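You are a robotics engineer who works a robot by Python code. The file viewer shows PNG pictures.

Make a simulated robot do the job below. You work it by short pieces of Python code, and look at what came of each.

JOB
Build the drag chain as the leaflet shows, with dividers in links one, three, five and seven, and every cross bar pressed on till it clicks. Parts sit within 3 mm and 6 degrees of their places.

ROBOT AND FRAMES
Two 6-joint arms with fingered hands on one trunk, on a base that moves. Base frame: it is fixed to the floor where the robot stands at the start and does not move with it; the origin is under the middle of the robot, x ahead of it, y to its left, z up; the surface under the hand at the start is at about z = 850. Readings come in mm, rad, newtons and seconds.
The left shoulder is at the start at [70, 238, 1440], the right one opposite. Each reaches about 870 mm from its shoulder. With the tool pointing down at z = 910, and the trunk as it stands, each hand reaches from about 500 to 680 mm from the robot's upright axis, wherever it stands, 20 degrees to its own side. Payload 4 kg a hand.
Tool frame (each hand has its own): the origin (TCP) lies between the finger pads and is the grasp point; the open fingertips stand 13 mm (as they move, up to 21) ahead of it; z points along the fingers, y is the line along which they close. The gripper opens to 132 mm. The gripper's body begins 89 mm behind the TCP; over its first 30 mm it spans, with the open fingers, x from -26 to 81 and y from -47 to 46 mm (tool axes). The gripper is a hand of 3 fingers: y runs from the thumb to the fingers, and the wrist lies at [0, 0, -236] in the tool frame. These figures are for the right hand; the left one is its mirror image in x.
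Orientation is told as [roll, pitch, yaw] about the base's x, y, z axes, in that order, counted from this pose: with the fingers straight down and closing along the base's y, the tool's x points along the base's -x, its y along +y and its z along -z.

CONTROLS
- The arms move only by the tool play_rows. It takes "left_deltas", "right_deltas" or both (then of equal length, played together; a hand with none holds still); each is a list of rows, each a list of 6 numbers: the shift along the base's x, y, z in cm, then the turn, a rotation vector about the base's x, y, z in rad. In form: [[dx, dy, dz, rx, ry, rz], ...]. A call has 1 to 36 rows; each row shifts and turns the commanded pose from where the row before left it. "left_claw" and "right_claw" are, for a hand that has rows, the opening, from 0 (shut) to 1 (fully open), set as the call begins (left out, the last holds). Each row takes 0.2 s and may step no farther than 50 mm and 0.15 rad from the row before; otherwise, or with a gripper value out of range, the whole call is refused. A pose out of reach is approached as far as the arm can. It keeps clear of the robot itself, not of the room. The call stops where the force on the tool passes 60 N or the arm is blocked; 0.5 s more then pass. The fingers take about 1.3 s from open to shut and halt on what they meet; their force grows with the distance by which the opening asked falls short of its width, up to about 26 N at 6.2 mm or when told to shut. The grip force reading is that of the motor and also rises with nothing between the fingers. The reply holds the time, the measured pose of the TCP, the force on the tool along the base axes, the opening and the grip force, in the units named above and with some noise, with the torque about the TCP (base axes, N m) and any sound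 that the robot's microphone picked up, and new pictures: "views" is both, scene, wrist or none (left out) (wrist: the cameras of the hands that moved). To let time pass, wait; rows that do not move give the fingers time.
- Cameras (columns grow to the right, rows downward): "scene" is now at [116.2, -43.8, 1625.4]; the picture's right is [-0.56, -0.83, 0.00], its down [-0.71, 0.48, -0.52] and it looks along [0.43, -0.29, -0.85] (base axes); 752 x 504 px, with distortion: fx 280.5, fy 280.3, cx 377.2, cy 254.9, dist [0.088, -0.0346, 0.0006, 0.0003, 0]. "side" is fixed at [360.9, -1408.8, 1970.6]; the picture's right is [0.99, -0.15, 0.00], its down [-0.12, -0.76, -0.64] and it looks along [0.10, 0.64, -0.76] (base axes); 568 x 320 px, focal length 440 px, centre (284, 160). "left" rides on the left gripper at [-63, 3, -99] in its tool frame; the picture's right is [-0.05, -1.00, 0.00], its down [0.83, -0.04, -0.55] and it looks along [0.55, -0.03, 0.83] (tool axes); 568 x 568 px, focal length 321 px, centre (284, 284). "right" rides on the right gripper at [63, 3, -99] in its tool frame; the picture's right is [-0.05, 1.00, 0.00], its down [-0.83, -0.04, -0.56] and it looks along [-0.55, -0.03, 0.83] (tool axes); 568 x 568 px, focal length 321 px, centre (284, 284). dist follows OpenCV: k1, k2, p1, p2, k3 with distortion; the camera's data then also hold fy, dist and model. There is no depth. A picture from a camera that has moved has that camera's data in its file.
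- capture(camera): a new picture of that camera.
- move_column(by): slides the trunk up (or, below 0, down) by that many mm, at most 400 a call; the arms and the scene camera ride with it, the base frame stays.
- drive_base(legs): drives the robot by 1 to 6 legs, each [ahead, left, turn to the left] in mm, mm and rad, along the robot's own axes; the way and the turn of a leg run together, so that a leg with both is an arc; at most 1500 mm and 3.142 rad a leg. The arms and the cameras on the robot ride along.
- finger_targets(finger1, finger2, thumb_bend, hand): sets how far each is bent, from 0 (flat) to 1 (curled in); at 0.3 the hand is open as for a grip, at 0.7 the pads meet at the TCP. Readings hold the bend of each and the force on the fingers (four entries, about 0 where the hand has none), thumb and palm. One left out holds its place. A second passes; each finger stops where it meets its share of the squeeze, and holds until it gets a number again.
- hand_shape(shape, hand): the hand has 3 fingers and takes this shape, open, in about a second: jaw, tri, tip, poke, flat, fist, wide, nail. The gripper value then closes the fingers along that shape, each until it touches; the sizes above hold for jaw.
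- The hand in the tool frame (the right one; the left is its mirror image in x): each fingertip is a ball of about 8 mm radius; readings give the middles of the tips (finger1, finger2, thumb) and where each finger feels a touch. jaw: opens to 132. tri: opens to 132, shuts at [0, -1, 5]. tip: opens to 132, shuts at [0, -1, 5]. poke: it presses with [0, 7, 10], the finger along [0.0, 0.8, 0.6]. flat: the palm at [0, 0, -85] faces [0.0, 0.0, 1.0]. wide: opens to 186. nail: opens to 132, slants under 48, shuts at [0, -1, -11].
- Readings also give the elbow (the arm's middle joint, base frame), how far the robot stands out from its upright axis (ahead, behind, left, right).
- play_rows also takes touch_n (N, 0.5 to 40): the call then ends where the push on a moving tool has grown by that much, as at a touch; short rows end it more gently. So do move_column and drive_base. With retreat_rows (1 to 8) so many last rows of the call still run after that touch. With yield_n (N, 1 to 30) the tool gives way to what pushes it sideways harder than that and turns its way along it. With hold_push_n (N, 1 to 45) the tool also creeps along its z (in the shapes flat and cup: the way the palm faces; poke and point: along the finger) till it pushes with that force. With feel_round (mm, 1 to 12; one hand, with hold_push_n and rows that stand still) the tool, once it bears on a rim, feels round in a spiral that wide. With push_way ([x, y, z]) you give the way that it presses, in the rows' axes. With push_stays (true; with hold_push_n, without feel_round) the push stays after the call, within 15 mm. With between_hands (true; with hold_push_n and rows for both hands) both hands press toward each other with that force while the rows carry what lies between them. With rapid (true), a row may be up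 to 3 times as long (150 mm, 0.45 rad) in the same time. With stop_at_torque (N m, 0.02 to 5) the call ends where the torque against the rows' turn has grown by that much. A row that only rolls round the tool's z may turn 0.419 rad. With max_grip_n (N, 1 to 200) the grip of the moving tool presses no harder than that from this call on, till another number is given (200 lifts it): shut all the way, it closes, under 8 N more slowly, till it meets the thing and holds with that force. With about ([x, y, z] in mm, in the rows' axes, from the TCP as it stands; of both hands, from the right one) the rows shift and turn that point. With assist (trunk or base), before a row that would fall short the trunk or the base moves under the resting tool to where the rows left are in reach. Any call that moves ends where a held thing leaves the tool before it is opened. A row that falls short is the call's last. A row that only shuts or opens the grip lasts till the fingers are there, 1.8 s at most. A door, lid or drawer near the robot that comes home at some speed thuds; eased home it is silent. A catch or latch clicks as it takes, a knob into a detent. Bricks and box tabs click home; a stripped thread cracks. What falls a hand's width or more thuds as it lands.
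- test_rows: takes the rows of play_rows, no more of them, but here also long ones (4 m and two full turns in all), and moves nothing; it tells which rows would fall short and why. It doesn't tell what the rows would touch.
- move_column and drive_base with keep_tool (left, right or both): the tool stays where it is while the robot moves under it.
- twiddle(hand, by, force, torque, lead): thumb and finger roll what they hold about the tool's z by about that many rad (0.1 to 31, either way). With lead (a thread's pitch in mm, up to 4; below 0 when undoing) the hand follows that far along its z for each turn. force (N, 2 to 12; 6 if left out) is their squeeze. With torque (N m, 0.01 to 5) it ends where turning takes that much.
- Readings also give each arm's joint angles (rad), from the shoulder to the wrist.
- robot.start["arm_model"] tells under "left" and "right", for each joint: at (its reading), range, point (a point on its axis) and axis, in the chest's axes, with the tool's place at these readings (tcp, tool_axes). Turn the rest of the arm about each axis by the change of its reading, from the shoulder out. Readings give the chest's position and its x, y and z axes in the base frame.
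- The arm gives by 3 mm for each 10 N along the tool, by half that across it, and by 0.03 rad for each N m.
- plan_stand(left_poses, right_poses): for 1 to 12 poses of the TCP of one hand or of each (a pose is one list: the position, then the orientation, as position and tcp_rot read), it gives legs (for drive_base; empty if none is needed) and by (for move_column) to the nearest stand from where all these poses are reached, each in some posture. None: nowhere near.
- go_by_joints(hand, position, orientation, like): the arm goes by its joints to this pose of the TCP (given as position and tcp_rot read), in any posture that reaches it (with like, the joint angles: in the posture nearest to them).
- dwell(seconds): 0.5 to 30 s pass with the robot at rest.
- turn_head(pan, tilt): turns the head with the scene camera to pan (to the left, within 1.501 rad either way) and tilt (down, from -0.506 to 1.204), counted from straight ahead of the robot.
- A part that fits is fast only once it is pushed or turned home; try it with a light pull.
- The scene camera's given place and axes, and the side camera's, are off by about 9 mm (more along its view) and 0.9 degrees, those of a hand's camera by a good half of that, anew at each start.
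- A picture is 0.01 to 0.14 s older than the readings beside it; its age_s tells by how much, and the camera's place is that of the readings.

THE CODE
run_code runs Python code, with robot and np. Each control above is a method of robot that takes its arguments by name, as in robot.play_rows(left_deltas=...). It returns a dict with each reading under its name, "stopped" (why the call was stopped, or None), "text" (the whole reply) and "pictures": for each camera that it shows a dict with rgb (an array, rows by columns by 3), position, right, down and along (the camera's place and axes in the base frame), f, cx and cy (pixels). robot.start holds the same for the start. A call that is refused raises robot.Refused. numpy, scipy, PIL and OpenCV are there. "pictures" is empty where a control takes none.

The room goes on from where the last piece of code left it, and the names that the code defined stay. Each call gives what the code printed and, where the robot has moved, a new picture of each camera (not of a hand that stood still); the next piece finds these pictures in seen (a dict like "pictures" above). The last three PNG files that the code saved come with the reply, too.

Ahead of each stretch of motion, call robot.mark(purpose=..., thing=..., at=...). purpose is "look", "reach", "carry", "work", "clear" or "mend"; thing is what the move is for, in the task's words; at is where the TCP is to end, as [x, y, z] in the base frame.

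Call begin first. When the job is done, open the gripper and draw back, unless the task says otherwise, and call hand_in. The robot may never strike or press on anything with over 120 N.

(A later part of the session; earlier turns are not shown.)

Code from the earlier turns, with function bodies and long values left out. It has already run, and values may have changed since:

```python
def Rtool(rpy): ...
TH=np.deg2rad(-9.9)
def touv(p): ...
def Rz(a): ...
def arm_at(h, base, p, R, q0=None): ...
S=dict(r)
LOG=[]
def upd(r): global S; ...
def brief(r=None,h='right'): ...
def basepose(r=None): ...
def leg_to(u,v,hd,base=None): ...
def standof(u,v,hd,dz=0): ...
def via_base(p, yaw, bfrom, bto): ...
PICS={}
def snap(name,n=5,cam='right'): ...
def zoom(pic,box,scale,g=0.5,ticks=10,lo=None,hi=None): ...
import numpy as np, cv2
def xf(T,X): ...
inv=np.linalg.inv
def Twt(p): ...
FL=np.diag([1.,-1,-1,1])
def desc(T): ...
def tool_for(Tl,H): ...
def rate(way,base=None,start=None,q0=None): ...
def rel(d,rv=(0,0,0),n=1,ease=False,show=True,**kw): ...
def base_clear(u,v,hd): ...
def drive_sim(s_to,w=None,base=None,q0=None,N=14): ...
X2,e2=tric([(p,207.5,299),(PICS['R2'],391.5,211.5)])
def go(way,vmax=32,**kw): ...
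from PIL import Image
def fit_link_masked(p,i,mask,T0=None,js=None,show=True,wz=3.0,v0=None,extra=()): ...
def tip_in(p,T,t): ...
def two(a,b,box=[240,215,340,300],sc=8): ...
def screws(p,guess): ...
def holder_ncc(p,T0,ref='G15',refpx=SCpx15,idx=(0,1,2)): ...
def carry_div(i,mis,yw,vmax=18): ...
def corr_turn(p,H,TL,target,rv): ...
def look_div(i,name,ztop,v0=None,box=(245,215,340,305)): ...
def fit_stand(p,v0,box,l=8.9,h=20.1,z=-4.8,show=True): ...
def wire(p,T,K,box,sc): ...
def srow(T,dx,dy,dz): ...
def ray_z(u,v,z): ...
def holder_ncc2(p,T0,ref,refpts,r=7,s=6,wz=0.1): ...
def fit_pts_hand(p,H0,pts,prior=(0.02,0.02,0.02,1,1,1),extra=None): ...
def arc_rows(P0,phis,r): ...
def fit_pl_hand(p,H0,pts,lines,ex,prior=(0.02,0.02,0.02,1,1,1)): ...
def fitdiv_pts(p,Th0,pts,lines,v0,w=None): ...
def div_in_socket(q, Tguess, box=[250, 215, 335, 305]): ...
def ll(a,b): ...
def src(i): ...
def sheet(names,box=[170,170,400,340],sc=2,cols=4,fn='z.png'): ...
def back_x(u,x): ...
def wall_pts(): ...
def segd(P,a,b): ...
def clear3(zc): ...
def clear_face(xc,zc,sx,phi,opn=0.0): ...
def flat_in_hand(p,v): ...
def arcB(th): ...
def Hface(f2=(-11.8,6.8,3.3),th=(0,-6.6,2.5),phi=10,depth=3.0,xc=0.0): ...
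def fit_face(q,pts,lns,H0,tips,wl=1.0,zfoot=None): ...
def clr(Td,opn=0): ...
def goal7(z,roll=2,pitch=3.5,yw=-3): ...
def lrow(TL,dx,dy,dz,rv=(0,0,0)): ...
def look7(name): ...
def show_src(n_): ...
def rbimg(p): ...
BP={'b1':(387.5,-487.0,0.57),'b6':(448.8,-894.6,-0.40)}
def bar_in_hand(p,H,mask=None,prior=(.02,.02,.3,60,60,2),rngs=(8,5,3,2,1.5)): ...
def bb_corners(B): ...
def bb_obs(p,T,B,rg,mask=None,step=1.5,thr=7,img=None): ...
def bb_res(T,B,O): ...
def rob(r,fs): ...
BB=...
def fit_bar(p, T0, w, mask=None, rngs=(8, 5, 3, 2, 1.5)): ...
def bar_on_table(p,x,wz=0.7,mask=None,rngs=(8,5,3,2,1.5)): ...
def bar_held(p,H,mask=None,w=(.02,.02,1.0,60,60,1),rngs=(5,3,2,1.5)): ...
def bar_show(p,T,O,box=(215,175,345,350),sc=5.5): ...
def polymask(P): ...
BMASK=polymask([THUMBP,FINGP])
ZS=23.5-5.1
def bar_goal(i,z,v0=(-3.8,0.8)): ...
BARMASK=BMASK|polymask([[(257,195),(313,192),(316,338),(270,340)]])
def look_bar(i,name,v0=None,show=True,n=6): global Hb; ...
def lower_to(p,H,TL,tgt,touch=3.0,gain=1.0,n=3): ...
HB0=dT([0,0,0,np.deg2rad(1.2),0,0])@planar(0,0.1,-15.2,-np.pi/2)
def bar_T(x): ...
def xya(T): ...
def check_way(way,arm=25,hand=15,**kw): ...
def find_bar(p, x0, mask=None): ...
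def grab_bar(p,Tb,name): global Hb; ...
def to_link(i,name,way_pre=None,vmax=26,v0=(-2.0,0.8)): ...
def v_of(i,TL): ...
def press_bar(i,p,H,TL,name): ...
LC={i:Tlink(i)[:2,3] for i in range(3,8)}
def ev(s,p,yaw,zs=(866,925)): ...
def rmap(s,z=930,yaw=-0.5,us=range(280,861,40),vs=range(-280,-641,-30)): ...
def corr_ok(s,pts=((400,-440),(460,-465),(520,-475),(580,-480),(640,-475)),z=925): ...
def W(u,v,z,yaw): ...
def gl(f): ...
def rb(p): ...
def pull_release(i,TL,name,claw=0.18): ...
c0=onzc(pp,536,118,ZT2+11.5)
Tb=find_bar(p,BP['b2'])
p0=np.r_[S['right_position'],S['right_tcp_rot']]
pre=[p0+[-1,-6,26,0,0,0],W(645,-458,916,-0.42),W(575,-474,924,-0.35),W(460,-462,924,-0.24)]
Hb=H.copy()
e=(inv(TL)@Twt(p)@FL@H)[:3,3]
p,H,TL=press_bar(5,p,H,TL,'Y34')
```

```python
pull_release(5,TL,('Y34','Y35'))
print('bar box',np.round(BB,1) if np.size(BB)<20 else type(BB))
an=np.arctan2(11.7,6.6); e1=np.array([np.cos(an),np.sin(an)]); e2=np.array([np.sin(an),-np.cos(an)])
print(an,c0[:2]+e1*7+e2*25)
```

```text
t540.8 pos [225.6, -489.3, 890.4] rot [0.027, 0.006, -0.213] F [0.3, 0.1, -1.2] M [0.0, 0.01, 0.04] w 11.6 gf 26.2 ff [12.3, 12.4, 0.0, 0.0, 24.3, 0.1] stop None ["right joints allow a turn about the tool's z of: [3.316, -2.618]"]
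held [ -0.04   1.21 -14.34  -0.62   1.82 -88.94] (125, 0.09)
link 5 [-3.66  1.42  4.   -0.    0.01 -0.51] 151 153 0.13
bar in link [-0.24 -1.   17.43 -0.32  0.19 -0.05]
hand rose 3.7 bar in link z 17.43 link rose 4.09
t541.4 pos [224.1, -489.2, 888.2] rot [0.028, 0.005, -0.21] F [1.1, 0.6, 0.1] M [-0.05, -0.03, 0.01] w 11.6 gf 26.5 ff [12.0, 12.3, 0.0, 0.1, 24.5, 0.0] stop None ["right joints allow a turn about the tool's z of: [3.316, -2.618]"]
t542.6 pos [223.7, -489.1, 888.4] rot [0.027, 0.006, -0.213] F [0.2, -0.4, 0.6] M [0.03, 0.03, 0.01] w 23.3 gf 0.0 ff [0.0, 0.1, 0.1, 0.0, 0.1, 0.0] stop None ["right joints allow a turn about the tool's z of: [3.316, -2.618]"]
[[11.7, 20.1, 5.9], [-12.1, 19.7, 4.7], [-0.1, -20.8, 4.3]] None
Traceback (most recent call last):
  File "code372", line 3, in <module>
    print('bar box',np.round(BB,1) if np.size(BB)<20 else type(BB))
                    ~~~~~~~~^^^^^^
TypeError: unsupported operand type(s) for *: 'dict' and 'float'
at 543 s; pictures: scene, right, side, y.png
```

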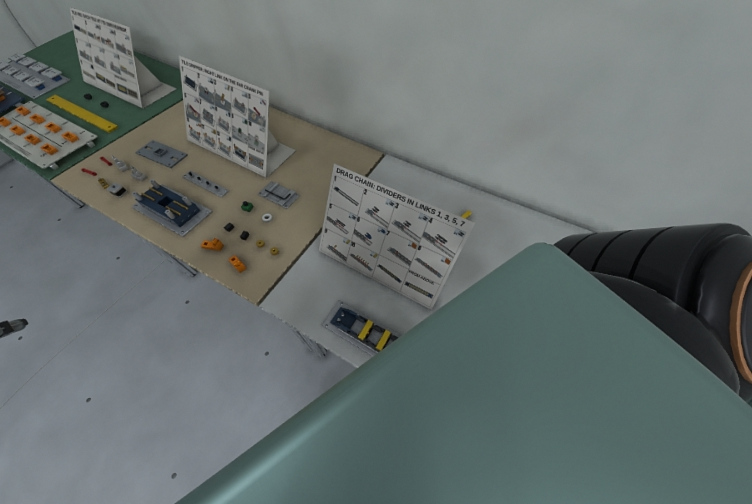

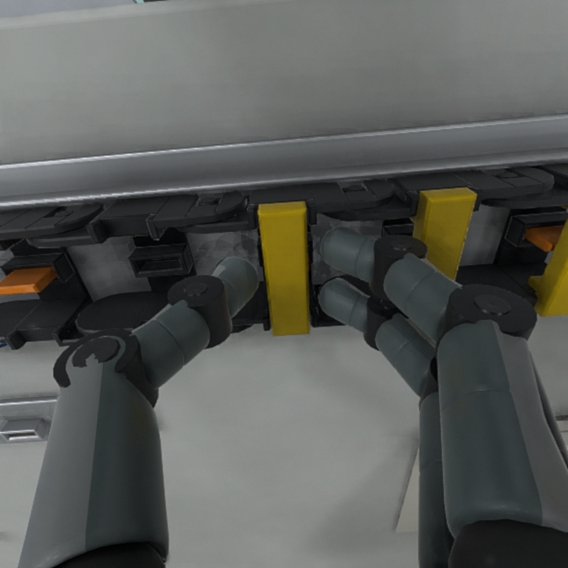

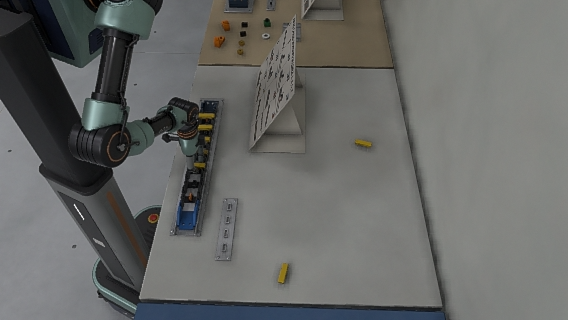

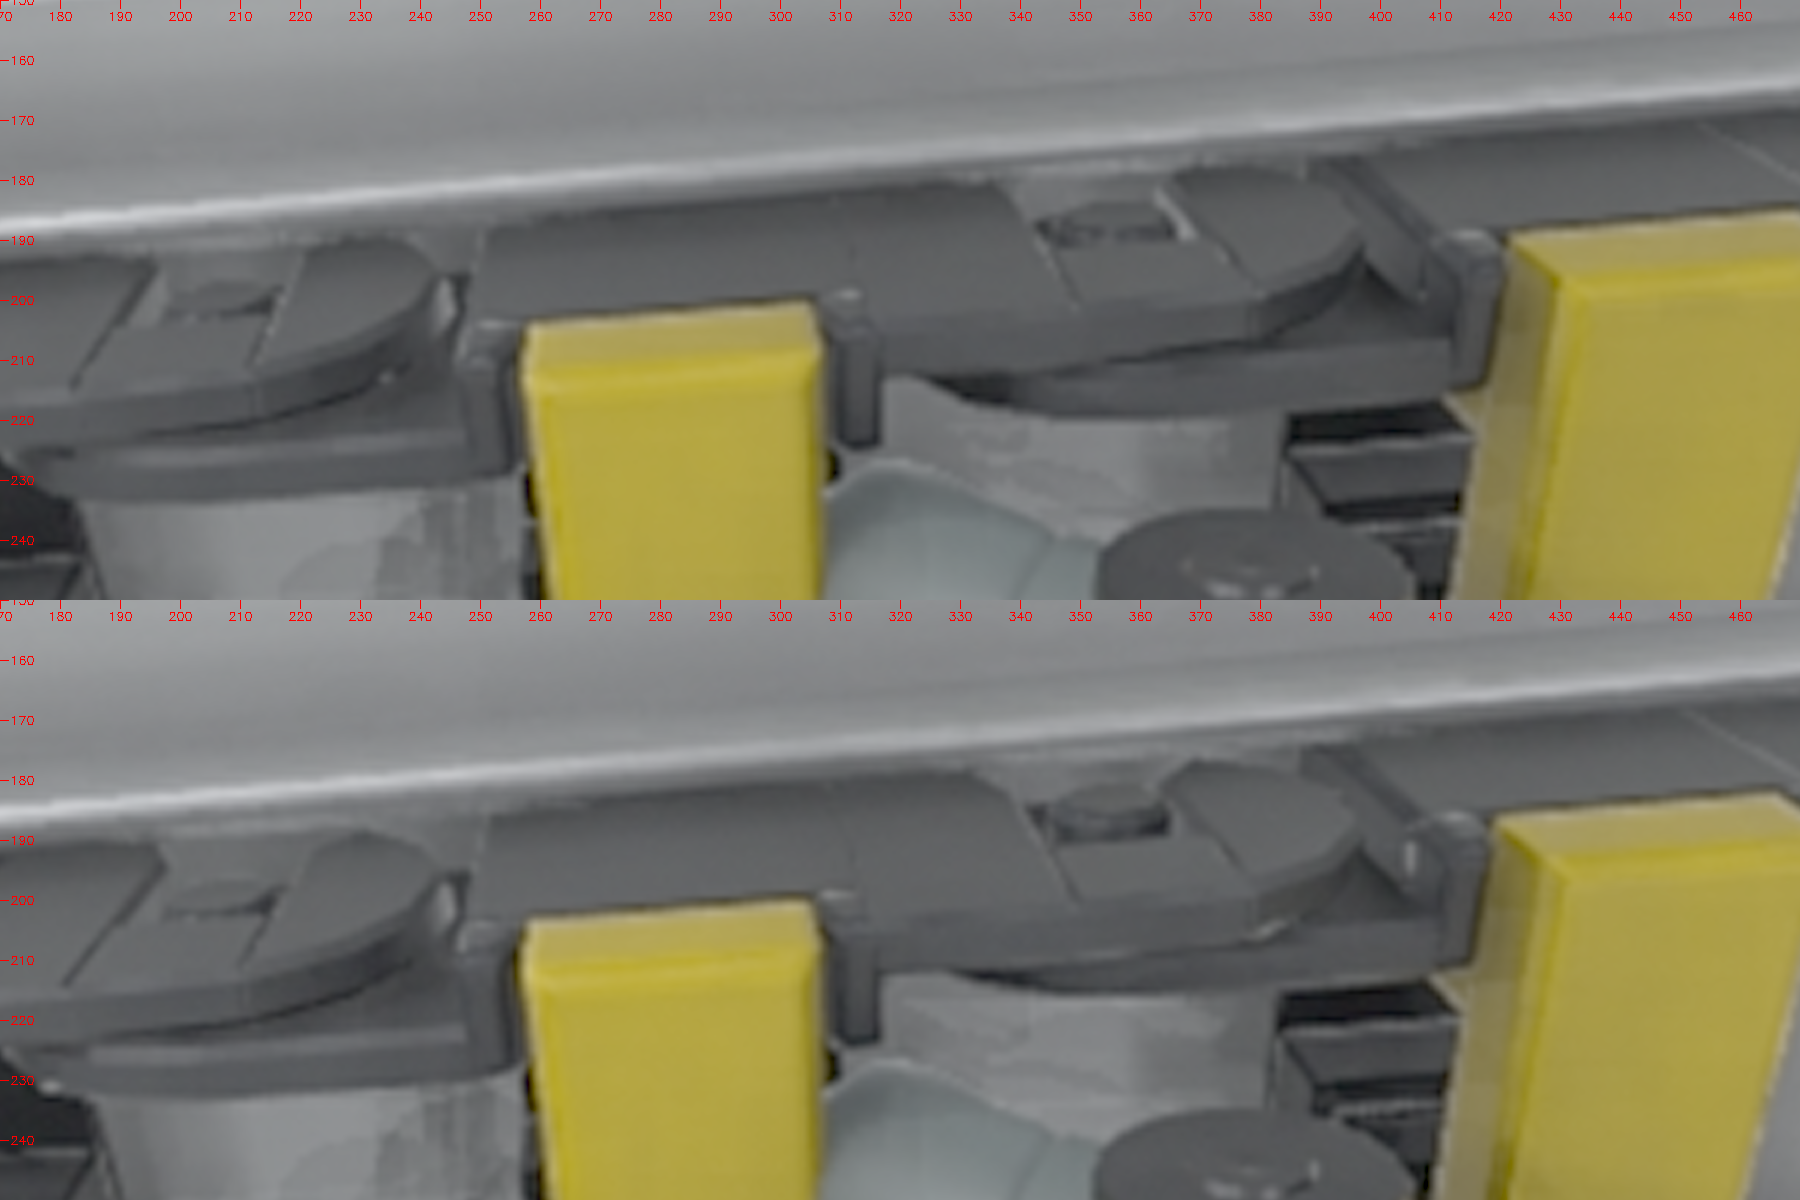

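```python
p=snap('Y36',6)
TLc=fit_link_masked(p,5,BARMASK,wz=0.5,v0=v_of(5,TL))
Hc,O=bar_held(p,H,BMASK,w=(.02,.02,0.7,60,60,1)); print('bar in link',desc(inv(TLc)@Twt(p)@FL@Hc))
print(BB)
BP['b5']=(785,-459.4,1.12)
gb=tool_for(bar_T(BP['b5']),HB0); print(gb.round(2),touv(gb[:3]))
bnow=basepose()
for s in [(120,-350,70),(110,-350,70),(115,-370,70),(115,-390,70),(115,-370,66),(120,-340,64),(125,-370,64),(110,-330,66),(105,-340,74),(105,-370,74)]:
    bb_=standof(*s,50); w1=np.array(via_base(np.r_[gb[:2]+[-12,-5],925],gb[5],bnow,bb_))
    q,e,ps=arm_at('right',bnow,w1[:3],Rtool(w1[3:]))
    print(s,np.round(base_clear(*s)),ev(s,gb[:2],gb[5]),'pre',touv(w1[:3]).round(),round(e,1),drive_sim(s,w1,q0=q)[0])
```

```text
link 5 [-4.62  1.27  0.41  0.    0.   -0.63] 149 152 0.11
held [ -0.43   1.29 -15.56   0.1    1.83 -89.05] (128, 0.1)
bar in link [-0.22 -0.66 17.9   0.39  0.27 -0.05]
{'w': 7.984678023100524, 'l': 28.36759566483394, 'z0': 5.108590107507666, 'z1': 13.591307869508126, 'r': 0.9024253605545841}
[ 785.04 -459.31  865.4     0.02    0.     -0.45] [ 852.32 -317.5 ]
(120, -350, 70) [ 39. 166.] {'e': 0.0, 'q2': 0.84, 'q4': (0.63, 0.98), 'q6': -1.09, 'q7': -0.85, 'arm': 69} pre [ 742. -482.] 0.1 {'arm': 123, 'hand': 76, 'column': 39, 'legs': 146, 'wall': 68}
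(110, -350, 70) [ 49. 169.] {'e': 0.1, 'q2': 0.82, 'q4': (0.49, 0.92), 'q6': -1.11, 'q7': -0.93, 'arm': 67} pre [ 752. -483.] 0.1 {'arm': 117, 'hand': 80, 'column': 49, 'legs': 148, 'wall': 68}
(115, -370, 70) [ 44. 148.] {'e': 0.0, 'q2': 0.81, 'q4': (0.53, 0.93), 'q6': -1.13, 'q7': -0.88, 'arm': 67} pre [ 749. -463.] 0.0 {'arm': 116, 'hand': 74, 'column': 44, 'legs': 139, 'wall': 68}
(115, -390, 70) [ 44. 129.] {'e': 0.0, 'q2': 0.78, 'q4': (0.49, 0.91), 'q6': -1.17, 'q7': -0.87, 'arm': 67} pre [ 751. -443.] 0.0 {'arm': 112, 'hand': 69, 'column': 44, 'legs': 127, 'wall': 68}
(115, -370, 66) [ 51. 148.] {'e': 0.0, 'q2': 0.74, 'q4': (0.47, 0.9), 'q6': -1.21, 'q7': -0.9, 'arm': 64} pre [ 750. -412.] 0.0 {'arm': 94, 'hand': 52, 'column': 50, 'legs': 143, 'wall': 68}
(120, -340, 64) [ 49. 175.] {'e': 0.3, 'q2': 0.75, 'q4': (0.57, 0.95), 'q6': -1.2, 'q7': -0.89, 'arm': 61} pre [ 744. -417.] 0.0 {'arm': 93, 'hand': 52, 'column': 49, 'legs': 154, 'wall': 68}
(125, -370, 64) [ 44. 145.] {'e': 0.2, 'q2': 0.71, 'q4': (0.57, 0.96), 'q6': -1.24, 'q7': -0.84, 'arm': 62} pre [ 739. -387.] 0.2 {'arm': 74, 'hand': 26, 'column': 44, 'legs': 141, 'wall': 68}
(110, -330, 66) [ 56. 173.] {'e': 0.1, 'q2': 0.79, 'q4': (0.47, 0.9), 'q6': -1.16, 'q7': -0.96, 'arm': 64} pre [ 753. -452.] 0.0 {'arm': 106, 'hand': 72, 'column': 55, 'legs': 156, 'wall': 68}
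(105, -340, 74) [ 48. 183.] {'e': 0.2, 'q2': 0.88, 'q4': (0.44, 0.9), 'q6': -1.0, 'q7': -0.99, 'arm': 72} pre [ 750. -545.] 0.0 {'arm': 128, 'hand': 88, 'column': 47, 'legs': 149, 'wall': 68}
(105, -370, 74) [ 48. 153.] {'e': 0.1, 'q2': 0.85, 'q4': (0.4, 0.88), 'q6': -1.06, 'q7': -0.97, 'arm': 71} pre [ 755. -515.] 0.1 {'arm': 123, 'hand': 86, 'column': 47, 'legs': 139, 'wall': 68}
at 543 s; pictures: none, as the robot has not moved
```

```python
cc=[]
for l in LOG:
    b=basepose(l); u_=touv(np.array([b[0],b[1],0])); cc.append((round(base_clear(u_[0],u_[1],np.rad2deg(b[2]-TH))[0]),round(l['clock'])))
print(sorted(cc)[:3])
sR=(120,-345,67); bR=standof(*sR,50)
w1=np.array(via_base(gb[:3]+[0,0,32],gb[5],basepose(),bR)); w1[3]=0.02
way2=[W(350,-440,928,-0.2),W(460,-460,928,-0.22),W(580,-474,924,-0.33),W(690,-465,910,-0.46),w1]
p0=np.r_[S['right_position'],S['right_tcp_rot']]
print(touv(w1[:3]),w1.round(2),rate([p0+[0,0,32,0,0,0]]+way2),ev(sR,gb[:2],gb[5]))
rel([0,0,32],n=2)
assert not S['stopped']
check_way(way2,hand=25)
robot.mark(purpose='reach',thing='cross bar for link six',at=list(map(float,gb[:3])))
go(way2,claw=0.26,vmax=32,check=True)
d_,w2=drive_sim(sR); print(d_,w2.round(2))
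```

```text
[(51, 52), (52, 54), (52, 56)]
[ 755.   -443.27] [ 667.55 -566.47  897.4     0.02    0.     -0.5 ] {'n': 14, 'err': 0.3, 'q1': -0.99, 'q2': (0.14, 1.27), 'q4': (0.84, 2.23), 'q6': -1.25, 'q7': (-0.74, 0.12), 'arm': 75, 'hand': 38} {'e': 0.0, 'q2': 0.8, 'q4': (0.6, 0.97), 'q6': -1.15, 'q7': -0.87, 'arm': 65}
t543.5 pos [223.9, -487.5, 920.2] rot [0.027, 0.006, -0.213] F [-0.2, 1.0, -1.0] M [-0.01, 0.04, -0.04] w 23.4 gf 0.0 ff [0.1, 0.1, 0.1, 0.0, 0.1, 0.0] stop None ["right joints allow a turn about the tool's z of: [3.316, -2.618]"]
{'n': 13, 'err': 0.2, 'q1': -0.99, 'q2': (0.16, 1.26), 'q4': (0.84, 2.22), 'q6': -1.26, 'q7': (-0.74, 0.12), 'arm': 75, 'hand': 38}
t547.6 pos [669.4, -566.6, 898.6] rot [0.022, 0.004, -0.504] F [-0.3, -0.4, 0.1] M [0.0, 0.02, 0.0] w 33.1 gf 0.0 ff [0.1, 0.0, 0.1, 0.0, 0.0, 0.0] stop None ["right joints allow a turn about the tool's z of: [3.665, -2.269]"]
{'arm': 88, 'hand': 74, 'column': 44, 'legs': 150, 'wall': 58} [ 784.04 -460.19  898.6     0.02    0.     -0.45]
at 548 s; pictures: scene, right, side
```

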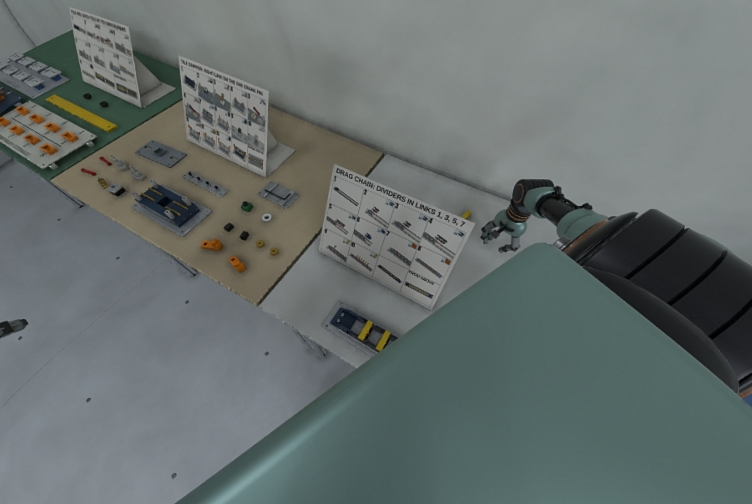

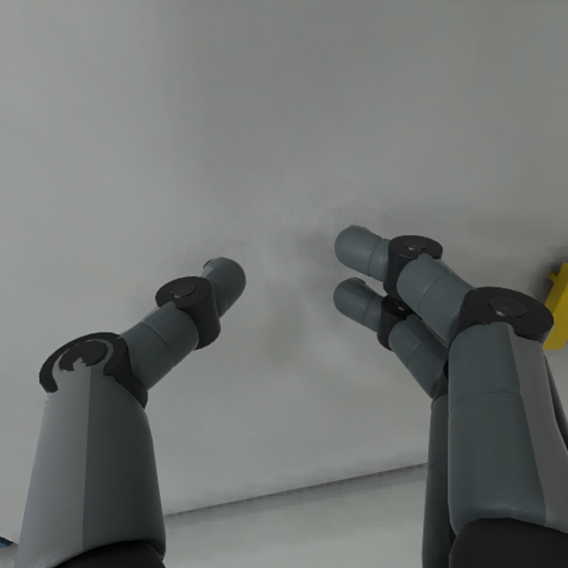

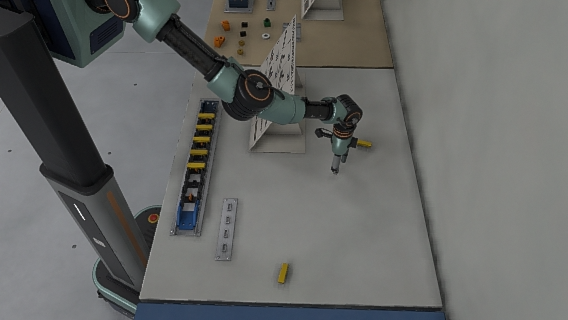

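```python
upd(robot.drive_base(legs=[leg_to(*sR)])); brief()
b=basepose(); print(touv(np.array([b[0],b[1],0])),np.rad2deg(b[2]-TH),b[3],S['right_joint angles'])
p=snap('Y37',6); Tb=find_bar(p,(788,-460,1.12))
g2=tool_for(Tb,HB0); print(g2.round(2),rate([g2]))
```

```text
t549.5 pos [785.1, -462.0, 896.1] rot [0.019, 0.004, -0.452] F [-0.3, 0.3, 0.5] M [-0.02, -0.02, -0.01] w 33.1 gf 0.2 ff [0.0, 0.0, 0.0, 0.0, 0.0, 0.1] stop None []
[ 122.25 -342.64] 66.86940710823039 50.59999999999991 [-0.059, 0.899, 0.0, 0.871, 1.082, -1.094, -0.731]
patch [ 784.8 -460.4] 1.1 4184
bar [ 787.59 -462.01  850.47    0.     -0.     62.86] (191, 0.07) in hand [ -1.6    0.28 -46.89  -0.3    1.16 -91.05]
[ 787.63 -461.92  865.67    0.02    0.     -0.47] {'n': 1, 'err': 0.3, 'q1': -0.04, 'q2': (0.8, 0.88), 'q4': (0.62, 0.84), 'q6': -1.1, 'q7': (-0.86, -0.75), 'arm': 67, 'hand': 105}
at 549 s; pictures: scene, right, left, side
```

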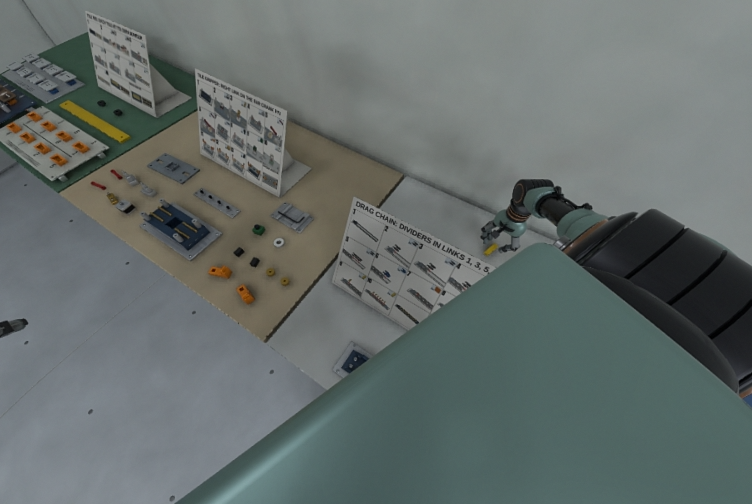

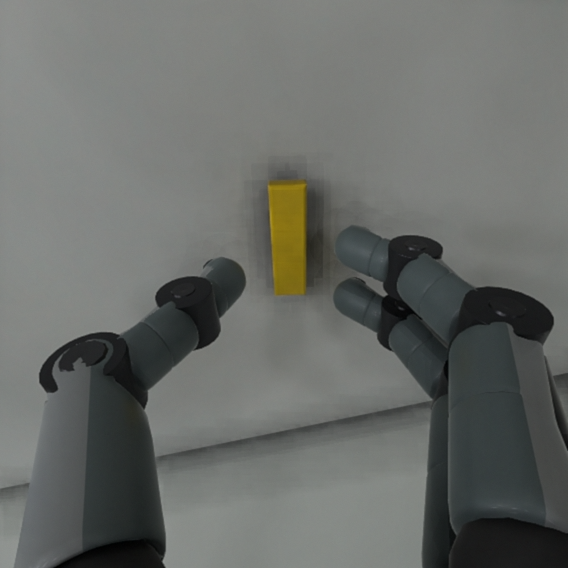

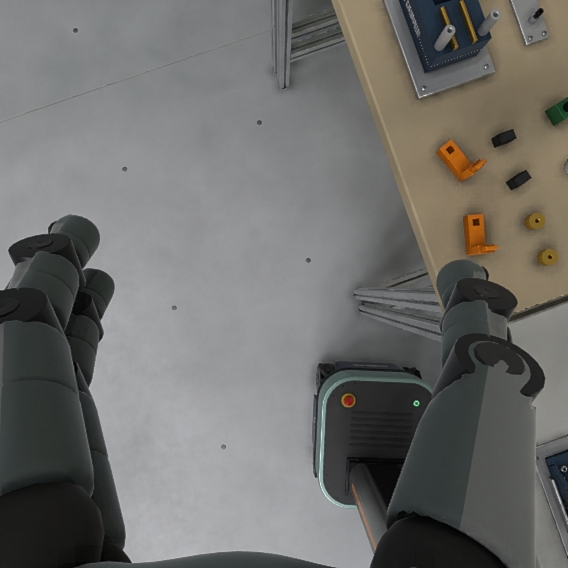

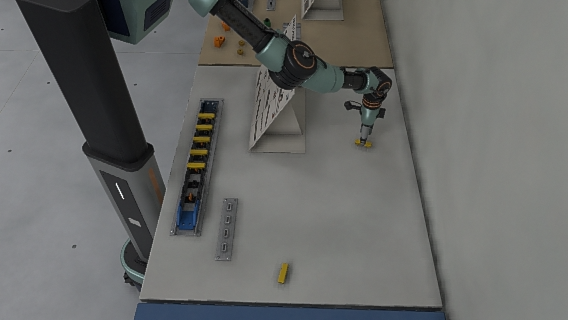

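```python
p=grab_bar(p,Tb,'Y38')
p0=np.r_[S['right_position'],S['right_tcp_rot']]
w1=p0+[-10,-4,55,0,0,0]
q,e,ps=arm_at('right',basepose(),w1[:3],Rtool(w1[3:]),S['right_joint angles'])
for s in [(-20,-400,40),(0,-420,44),(10,-420,42),(0,-400,42),(0,-430,46)]:
    d_,w2=drive_sim(s,w1,q0=q); bb_=standof(*s,50)
    gh=tool_for(bar_goal(6,ZS,(-3.8,1.0)),Hb)+[0,0,13.5,0,0,0]
    print(s,d_,touv(w2[:3]).round(),w2[5].round(2))
    print('   ',rate([np.r_[gh[:2]+[25,-10],921,gh[3:]],gh],base=bb_,start=w2,q0=q))
    print('    b6',ev(s,BP['b6'][:2],BP['b6'][2]-np.pi/2),'\n    L6',ev(s,LC[6],-0.187,(885,925)),'\n    L7',ev(s,LC[7],-0.187,(885,925)))
```

```text
t551.1 pos [785.3, -462.3, 867.1] rot [0.022, 0.004, -0.469] F [-0.8, 0.3, -0.5] M [0.0, 0.01, 0.03] w 33.1 gf 0.0 ff [0.0, 0.0, 0.0, 0.0, 0.2, 0.0] stop None ["right joints allow a turn about the tool's z of: [3.84, -2.094]"]
bar [ 787.83 -460.41  849.45   -0.      0.     62.87] (218, 0.13) in hand [ -1.74  -2.75 -17.55  -0.21   1.27 -90.17]
t551.8 pos [788.5, -459.4, 864.9] rot [0.022, 0.004, -0.469] F [0.1, 0.0, 0.1] M [-0.03, -0.01, 0.03] w 16.9 gf 0.1 ff [0.1, 0.0, 0.0, 0.1, 0.5, 0.0] stop None ["right joints allow a turn about the tool's z of: [3.84, -2.094]"]
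t552.6 pos [788.7, -458.9, 864.4] rot [0.022, 0.004, -0.469] F [0.3, -0.2, -0.5] M [-0.03, 0.0, 0.06] w 12.3 gf 25.4 ff [12.5, 11.4, 0.0, 0.0, 23.8, 0.1] stop None ["right joints allow a turn about the tool's z of: [3.84, -2.094]"]
held [  0.86   0.32 -13.82   0.34   1.71 -87.91] (131, 0.12)
tips [[13.6, 10.9, 8.9], [13.7, -13.1, 9.2], [-14.0, -1.5, 10.7]]
(-20, -400, 40) {'arm': 110, 'hand': 94, 'column': 44, 'legs': 167, 'wall': 63} [ 638. -708.] -0.94
    {'n': 12, 'err': 0.1, 'q1': -0.75, 'q2': (0.28, 1.0), 'q4': (1.0, 2.11), 'q6': -1.32, 'q7': (-0.68, -0.46), 'arm': 220, 'hand': 139}
    b6 {'e': 0.1, 'q2': 0.9, 'q4': (0.61, 0.97), 'q6': -0.96, 'q7': 0.02, 'arm': 390} 
    L6 {'e': 0.1, 'q2': 0.22, 'q4': (2.02, 2.16), 'q6': -1.4, 'q7': -0.76, 'arm': 261} 
    L7 {'e': 0.2, 'q2': 0.44, 'q4': (2.03, 2.17), 'q6': -1.21, 'q7': -0.65, 'arm': 290}
(0, -420, 44) {'arm': 110, 'hand': 95, 'column': 44, 'legs': 163, 'wall': 63} [ 678. -681.] -0.87
    {'n': 12, 'err': 0.1, 'q1': -0.81, 'q2': (0.2, 1.02), 'q4': (1.0, 2.14), 'q6': -1.3, 'q7': (-0.65, -0.36), 'arm': 207, 'hand': 132}
    b6 {'e': 0.0, 'q2': 0.97, 'q4': (0.85, 1.14), 'q6': -0.85, 'q7': 0.19, 'arm': 401} 
    L6 {'e': 0.0, 'q2': 0.15, 'q4': (2.05, 2.19), 'q6': -1.38, 'q7': -0.72, 'arm': 260} 
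    L7 {'e': 0.0, 'q2': 0.36, 'q4': (2.06, 2.2), 'q6': -1.2, 'q7': -0.61, 'arm': 290}
(10, -420, 42) {'arm': 110, 'hand': 96, 'column': 44, 'legs': 162, 'wall': 63} [ 679. -704.] -0.9
    {'n': 12, 'err': 0.1, 'q1': -0.8, 'q2': (0.14, 1.01), 'q4': (1.0, 2.15), 'q6': -1.34, 'q7': (-0.72, -0.39), 'arm': 213, 'hand': 135}
    b6 {'e': 124.4, 'q2': 0.96, 'q4': (0.91, 1.27), 'q6': -0.86, 'q7': 0.24, 'arm': 371} 
    L6 {'e': 0.0, 'q2': 0.09, 'q4': (2.05, 2.19), 'q6': -1.4, 'q7': -0.78, 'arm': 260} 
    L7 {'e': 0.0, 'q2': 0.3, 'q4': (2.06, 2.21), 'q6': -1.24, 'q7': -0.67, 'arm': 290}
(0, -400, 42) {'arm': 110, 'hand': 95, 'column': 44, 'legs': 166, 'wall': 63} [ 669. -684.] -0.9
    {'n': 12, 'err': 0.1, 'q1': -0.83, 'q2': (0.25, 1.03), 'q4': (1.0, 2.14), 'q6': -1.28, 'q7': (-0.66, -0.38), 'arm': 210, 'hand': 133}
    b6 {'e': 0.1, 'q2': 0.95, 'q4': (0.77, 1.08), 'q6': -0.89, 'q7': 0.11, 'arm': 399} 
    L6 {'e': 0.0, 'q2': 0.2, 'q4': (2.05, 2.19), 'q6': -1.36, 'q7': -0.73, 'arm': 261} 
    L7 {'e': 0.0, 'q2': 0.41, 'q4': (2.05, 2.2), 'q6': -1.17, 'q7': -0.62, 'arm': 290}
(0, -430, 46) {'arm': 110, 'hand': 95, 'column': 44, 'legs': 161, 'wall': 63} [ 687. -667.] -0.83
    {'n': 12, 'err': 0.1, 'q1': -0.82, 'q2': (0.2, 1.03), 'q4': (1.0, 2.15), 'q6': -1.3, 'q7': (-0.63, -0.32), 'arm': 203, 'hand': 129}
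    b6 {'e': 0.0, 'q2': 0.98, 'q4': (0.89, 1.17), 'q6': -0.82, 'q7': 0.22, 'arm': 401} 
    L6 {'e': 0.0, 'q2': 0.15, 'q4': (2.05, 2.2), 'q6': -1.38, 'q7': -0.68, 'arm': 260} 
    L7 {'e': 0.0, 'q2': 0.35, 'q4': (2.06, 2.21), 'q6': -1.2, 'q7': -0.58, 'arm': 290}
at 553 s; pictures: scene, right, side
```

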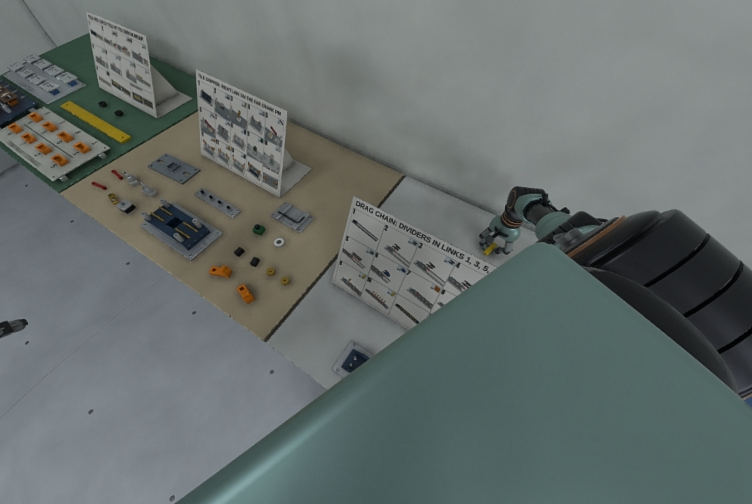

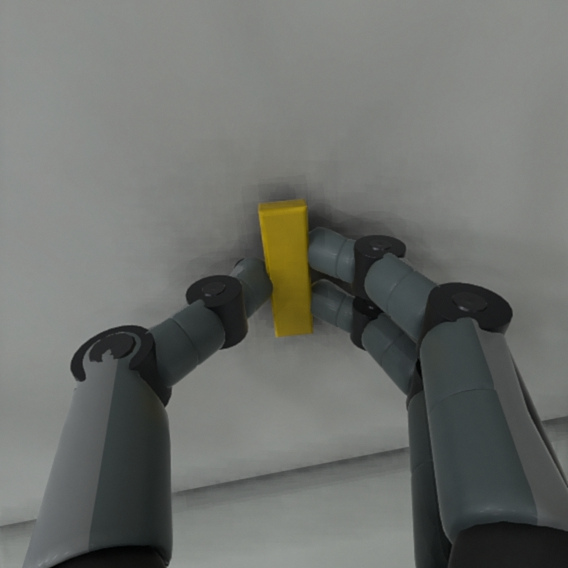

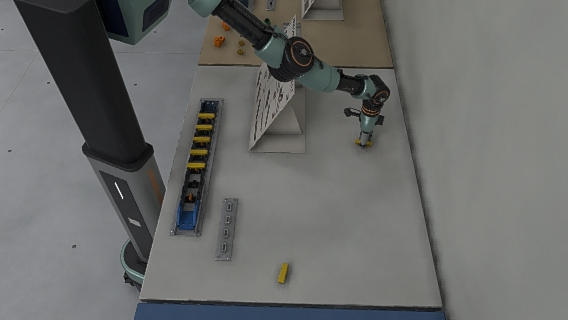

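```python
g6=tool_for(bar_T(BP['b6']),HB0); g7=tool_for(bar_goal(7,ZS,(-3.8,1.0)),HB0)
print(g6.round(2),touv(g6[:3]))
for s in [(-20,-400,40),(-10,-420,41),(-25,-430,40),(-20,-440,42),(-15,-430,38),(-25,-420,37)]:
    bb_=standof(*s,50); st=gh+[0,0,20,0,0,0]
    q,e,ps=arm_at('right',bb_,st[:3],Rtool(st[3:]))
    r1=rate([g6+[0,0,28,0,0,0],g6],base=bb_,start=st,q0=q)
    r2=rate([g6+[0,0,28,0,0,0],g6,g6+[0,0,40,0,0,0],g7+[0,0,30,0,0,0],g7],base=bb_,start=st,q0=q)
    b=basepose(); mvl=lambda X: Rz(bb_[2]-b[2])@(np.array(X)-[b[0],b[1],0])+[bb_[0],bb_[1],0]
    print(s,r2,'\n    left',touv(mvl(S['left_position'])).round(),S['left_position'][2],'elbow',touv(mvl(S['left_elbow'])).round(),S['left_elbow'][2])
print(sorted({(int(round(touv(np.array([*basepose(l)[:2],0]))[0],-1)),int(round(touv(np.array([*basepose(l)[:2],0]))[1],-1)),int(round(np.rad2deg(basepose(l)[2]-TH)))) for l in LOG}))
```

```text
[ 448.89 -894.64  865.4     0.02    0.     -1.97] [ 596.02 -804.14]
(-20, -400, 40) {'n': 29, 'err': 0.3, 'q1': -1.06, 'q2': (0.32, 1.33), 'q4': (0.68, 2.16), 'q6': -1.34, 'q7': (-0.65, 0.44), 'arm': 276, 'hand': 178} 
    left [141. 233.] 1238.2 elbow [-246.   66.] 1309.2
(-10, -420, 41) {'n': 29, 'err': 0.3, 'q1': -1.06, 'q2': (0.21, 1.33), 'q4': (0.85, 2.16), 'q6': -1.37, 'q7': (-0.69, 0.53), 'arm': 276, 'hand': 178} 
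    left [139. 216.] 1238.2 elbow [-244.   42.] 1309.2
(-25, -430, 40) {'n': 29, 'err': 0.2, 'q1': -0.91, 'q2': (0.19, 1.22), 'q4': (0.79, 2.14), 'q6': -1.42, 'q7': (-0.72, 0.43), 'arm': 276, 'hand': 178} 
    left [136. 203.] 1238.2 elbow [-251.   36.] 1309.2
(-20, -440, 42) {'n': 29, 'err': 0.2, 'q1': -0.99, 'q2': (0.17, 1.27), 'q4': (0.86, 2.15), 'q6': -1.41, 'q7': (-0.7, 0.53), 'arm': 276, 'hand': 178} 
    left [118. 198.] 1238.2 elbow [-262.   18.] 1309.2
(-15, -430, 38) {'n': 29, 'err': 0.3, 'q1': -0.85, 'q2': (0.12, 1.17), 'q4': (0.85, 2.14), 'q6': -1.43, 'q7': (-0.8, 0.42), 'arm': 276, 'hand': 178} 
    left [168. 197.] 1238.2 elbow [-225.   43.] 1309.2
(-25, -420, 37) {'n': 29, 'err': 0.3, 'q1': -0.82, 'q2': (0.17, 1.14), 'q4': (0.74, 2.13), 'q6': -1.44, 'q7': (-0.79, 0.35), 'arm': 276, 'hand': 178} 
    left [168. 204.] 1238.2 elbow [-226.   57.] 1309.2
[(-180, -120, 20), (-110, -220, 26), (-110, -210, 26), (-60, -270, 56), (0, -260, 31), (10, -110, 28), (20, -430, 64), (20, -170, 30), (50, -320, 30), (70, -300, 10), (70, -290, 10), (80, -350, 10), (80, -300, 10), (80, -290, 10), (90, -210, 74), (110, -230, 67), (120, -350, 67), (120, -340, 67), (150, -390, 32), (150, -350, 42)]
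at 553 s; pictures: none, as the robot has not moved
```

```python
sY=(-18,-428,39)
g=tool_for(bar_goal(6,ZS,(-3.9,1.2)),Hb)
robot.mark(purpose='carry',thing='cross bar for link six',at=list(map(float,g[:3])))
rel([-10,-4,58],n=4,ease=True)
assert not S['stopped'] and S['right_grip_width']>9
d_,w2=drive_sim(sY); print(d_); assert d_['arm']>50 and d_['hand']>50
upd(robot.drive_base(legs=[leg_to(*sY)])); brief()
assert not S['stopped'] and S['right_grip_width']>9
b=basepose(); print(touv(np.array([b[0],b[1],0])),np.rad2deg(b[2]-TH),b[3])
p,H,TL=to_link(6,'Y39',way_pre=[],vmax=28,v0=(-3.9,1.2)); Hb=H.copy()
```

```text
t553.8 pos [779.1, -463.6, 922.6] rot [0.022, 0.002, -0.469] F [-0.6, -0.4, 0.4] M [0.0, 0.0, 0.02] w 12.2 gf 26.4 ff [12.5, 11.5, 0.0, 0.0, 24.0, 0.0] stop None ["right joints allow a turn about the tool's z of: [3.491, -2.269]"]
{'arm': 113, 'hand': 96, 'column': 44, 'legs': 162, 'wall': 62}
t555.8 pos [494.1, -849.5, 920.9] rot [0.02, 0.003, -0.962] F [0.1, 0.9, 0.5] M [-0.02, 0.0, 0.03] w 12.2 gf 25.6 ff [12.5, 11.2, 0.1, 0.0, 23.7, 0.0] stop None []
[ -16.86 -424.03] 38.52829414457809 49.799999999999955
{'n': 12, 'err': 0.3, 'q1': -0.68, 'q2': (0.14, 1.05), 'q4': (1.0, 2.11), 'q6': -1.39, 'q7': (-0.78, -0.43), 'arm': 261, 'hand': 173}
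t560.1 pos [211.8, -544.0, 904.0] rot [0.028, -0.001, -0.227] F [-0.1, 0.0, 0.0] M [-0.02, 0.02, -0.01] w 12.2 gf 26.4 ff [12.6, 11.8, 0.0, 0.1, 24.4, 0.0] stop None ["right joints allow a turn about the tool's z of: [3.665, -2.094]"]
held [  1.74   0.46 -14.06   0.19   1.81 -88.36] (132, 0.12)
link 6 [-3.3   0.73 -0.17  0.    0.    0.17] 110 110 0.09
bar in link [ 0.6   2.19 35.06 -0.04  0.1  -0.96]
at 560 s; pictures: scene, right, left, side, z.png
```

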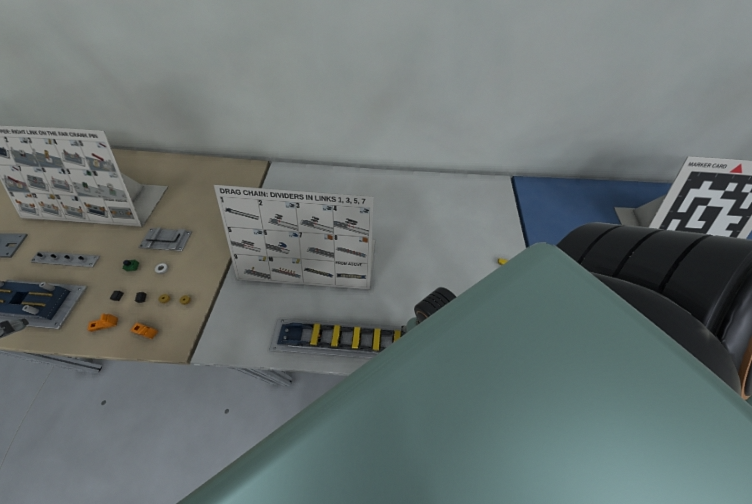

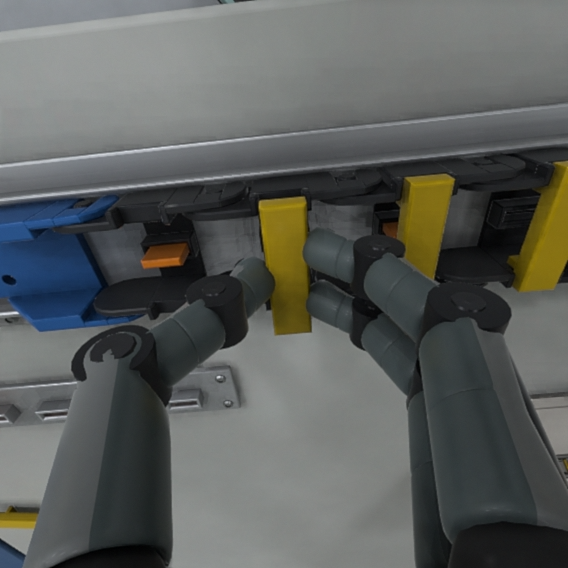

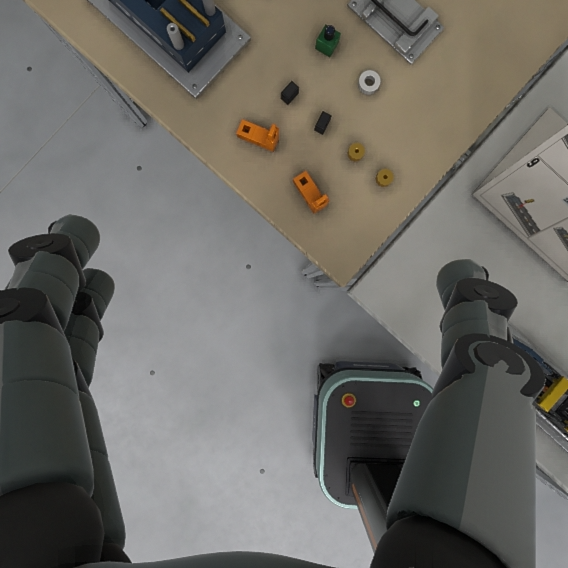

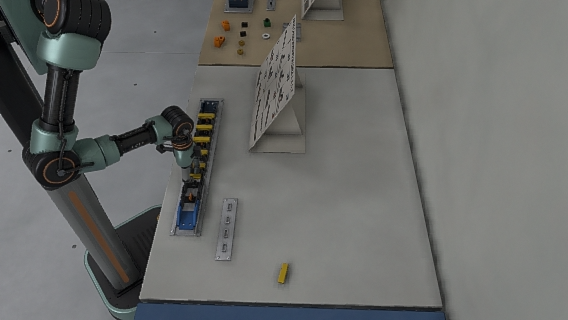

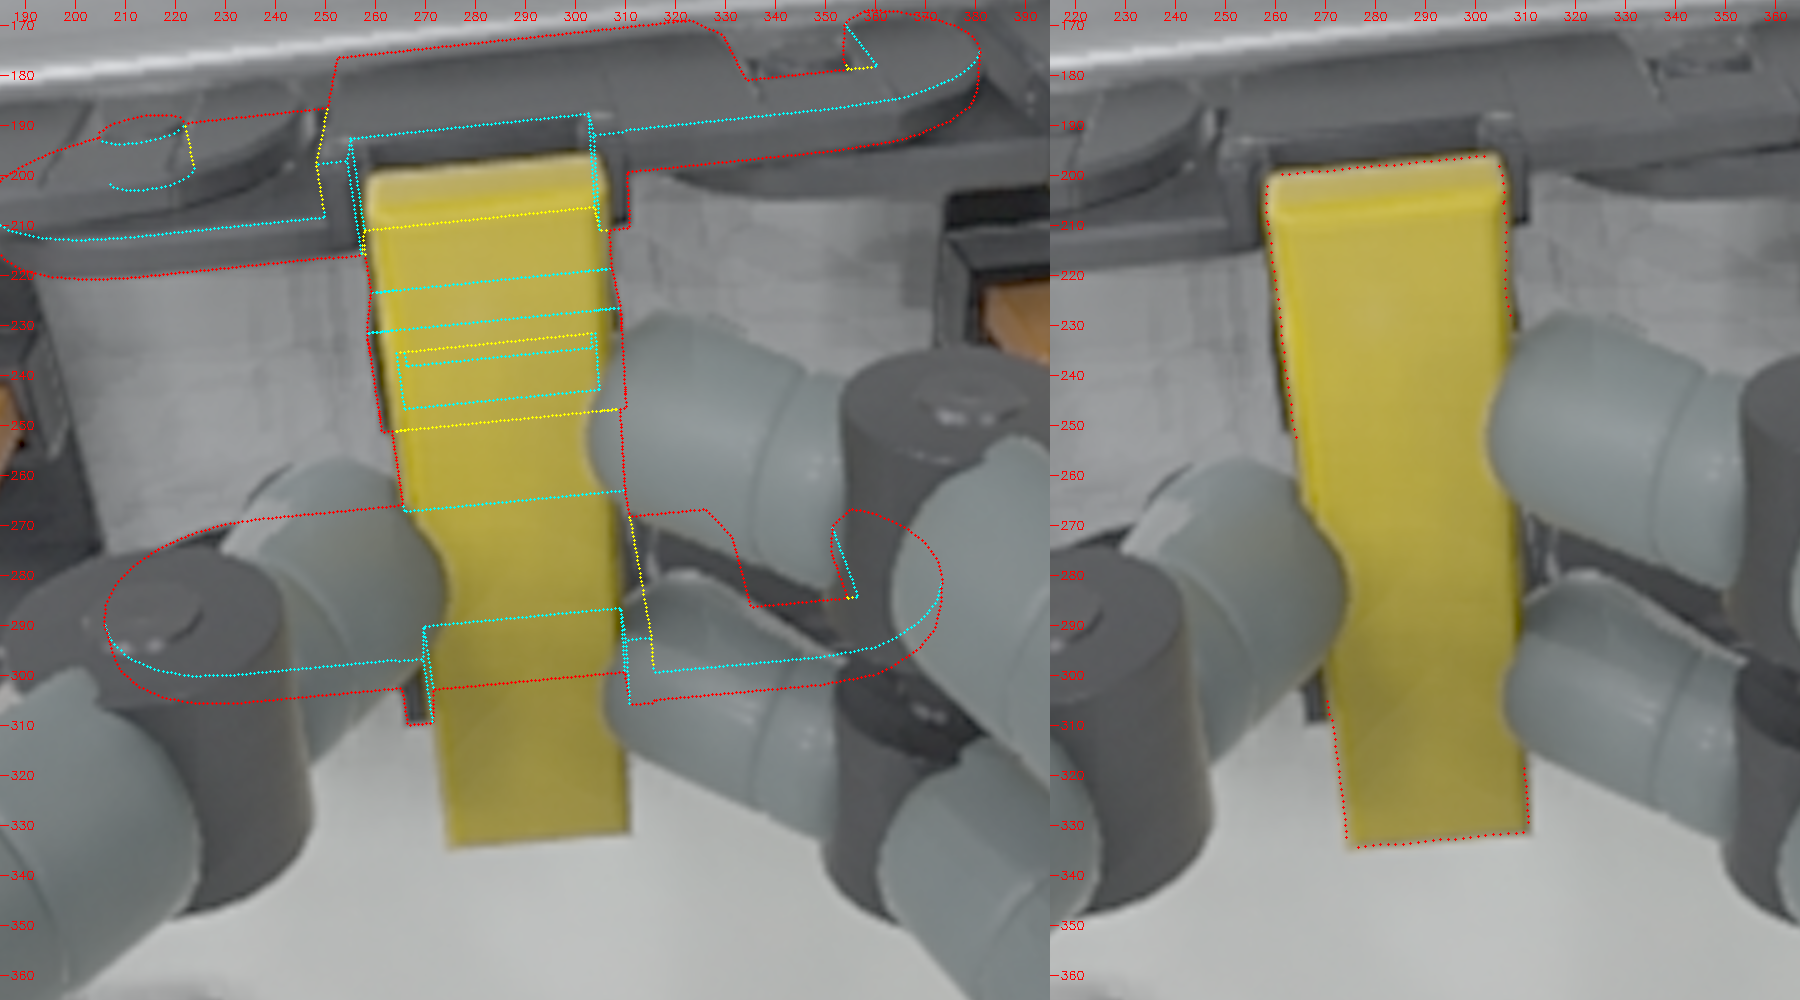

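```python
show_src('bar_held')
H38,O=bar_held(PICS['Y38b'],FL@inv(Twt(PICS['Y38b']))@bar_T((787.8,-460.4,1.097)),BMASK,w=(.02,.02,0.7,60,60,1),rngs=(8,5,3,2,1.5))
for w_ in [(.02,5,.02,100,100,1),(.02,.02,.02,100,100,1),(.02,.02,.02,5,5,1)]:
    Hx,O=bar_held(p,H38,BMASK,w=w_,rngs=(8,5,3,2,1.5)); print('   in link',desc(inv(TL)@Twt(p)@FL@Hx),'tips',xf(inv(Hx)@FL,np.array(S['right_fingertips'])).round(1).tolist())
for nm in ['Y38b','Y32','Y26']:
    Hx,O=bar_held(PICS[nm],H38,BMASK,w=(.02,.02,.02,100,100,1),rngs=(8,5,3,2,1.5))
Image.fromarray(np.hstack([zoom(PICS[k],[225,185,345,350],6) for k in ['Y38b','Y39']]).astype(np.uint8)).save('z.png')
```

```text
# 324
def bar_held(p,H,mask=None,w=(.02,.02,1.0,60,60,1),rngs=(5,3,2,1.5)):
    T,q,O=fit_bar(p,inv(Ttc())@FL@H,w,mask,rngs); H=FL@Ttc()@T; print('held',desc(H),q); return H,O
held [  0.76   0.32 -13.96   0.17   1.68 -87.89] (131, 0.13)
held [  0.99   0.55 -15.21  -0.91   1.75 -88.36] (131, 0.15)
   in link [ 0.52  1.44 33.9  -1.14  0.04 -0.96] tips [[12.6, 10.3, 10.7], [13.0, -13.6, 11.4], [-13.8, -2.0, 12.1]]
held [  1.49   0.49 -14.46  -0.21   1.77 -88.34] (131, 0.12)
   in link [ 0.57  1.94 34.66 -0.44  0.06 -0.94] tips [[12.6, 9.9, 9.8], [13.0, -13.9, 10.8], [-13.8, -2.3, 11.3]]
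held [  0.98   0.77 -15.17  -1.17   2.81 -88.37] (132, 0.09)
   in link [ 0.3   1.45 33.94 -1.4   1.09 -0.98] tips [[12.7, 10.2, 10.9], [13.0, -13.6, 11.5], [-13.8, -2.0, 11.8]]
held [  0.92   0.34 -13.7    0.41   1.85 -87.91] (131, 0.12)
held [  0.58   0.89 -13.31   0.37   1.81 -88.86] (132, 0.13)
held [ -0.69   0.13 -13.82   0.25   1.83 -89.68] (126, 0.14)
at 560 s; pictures: z.png
```

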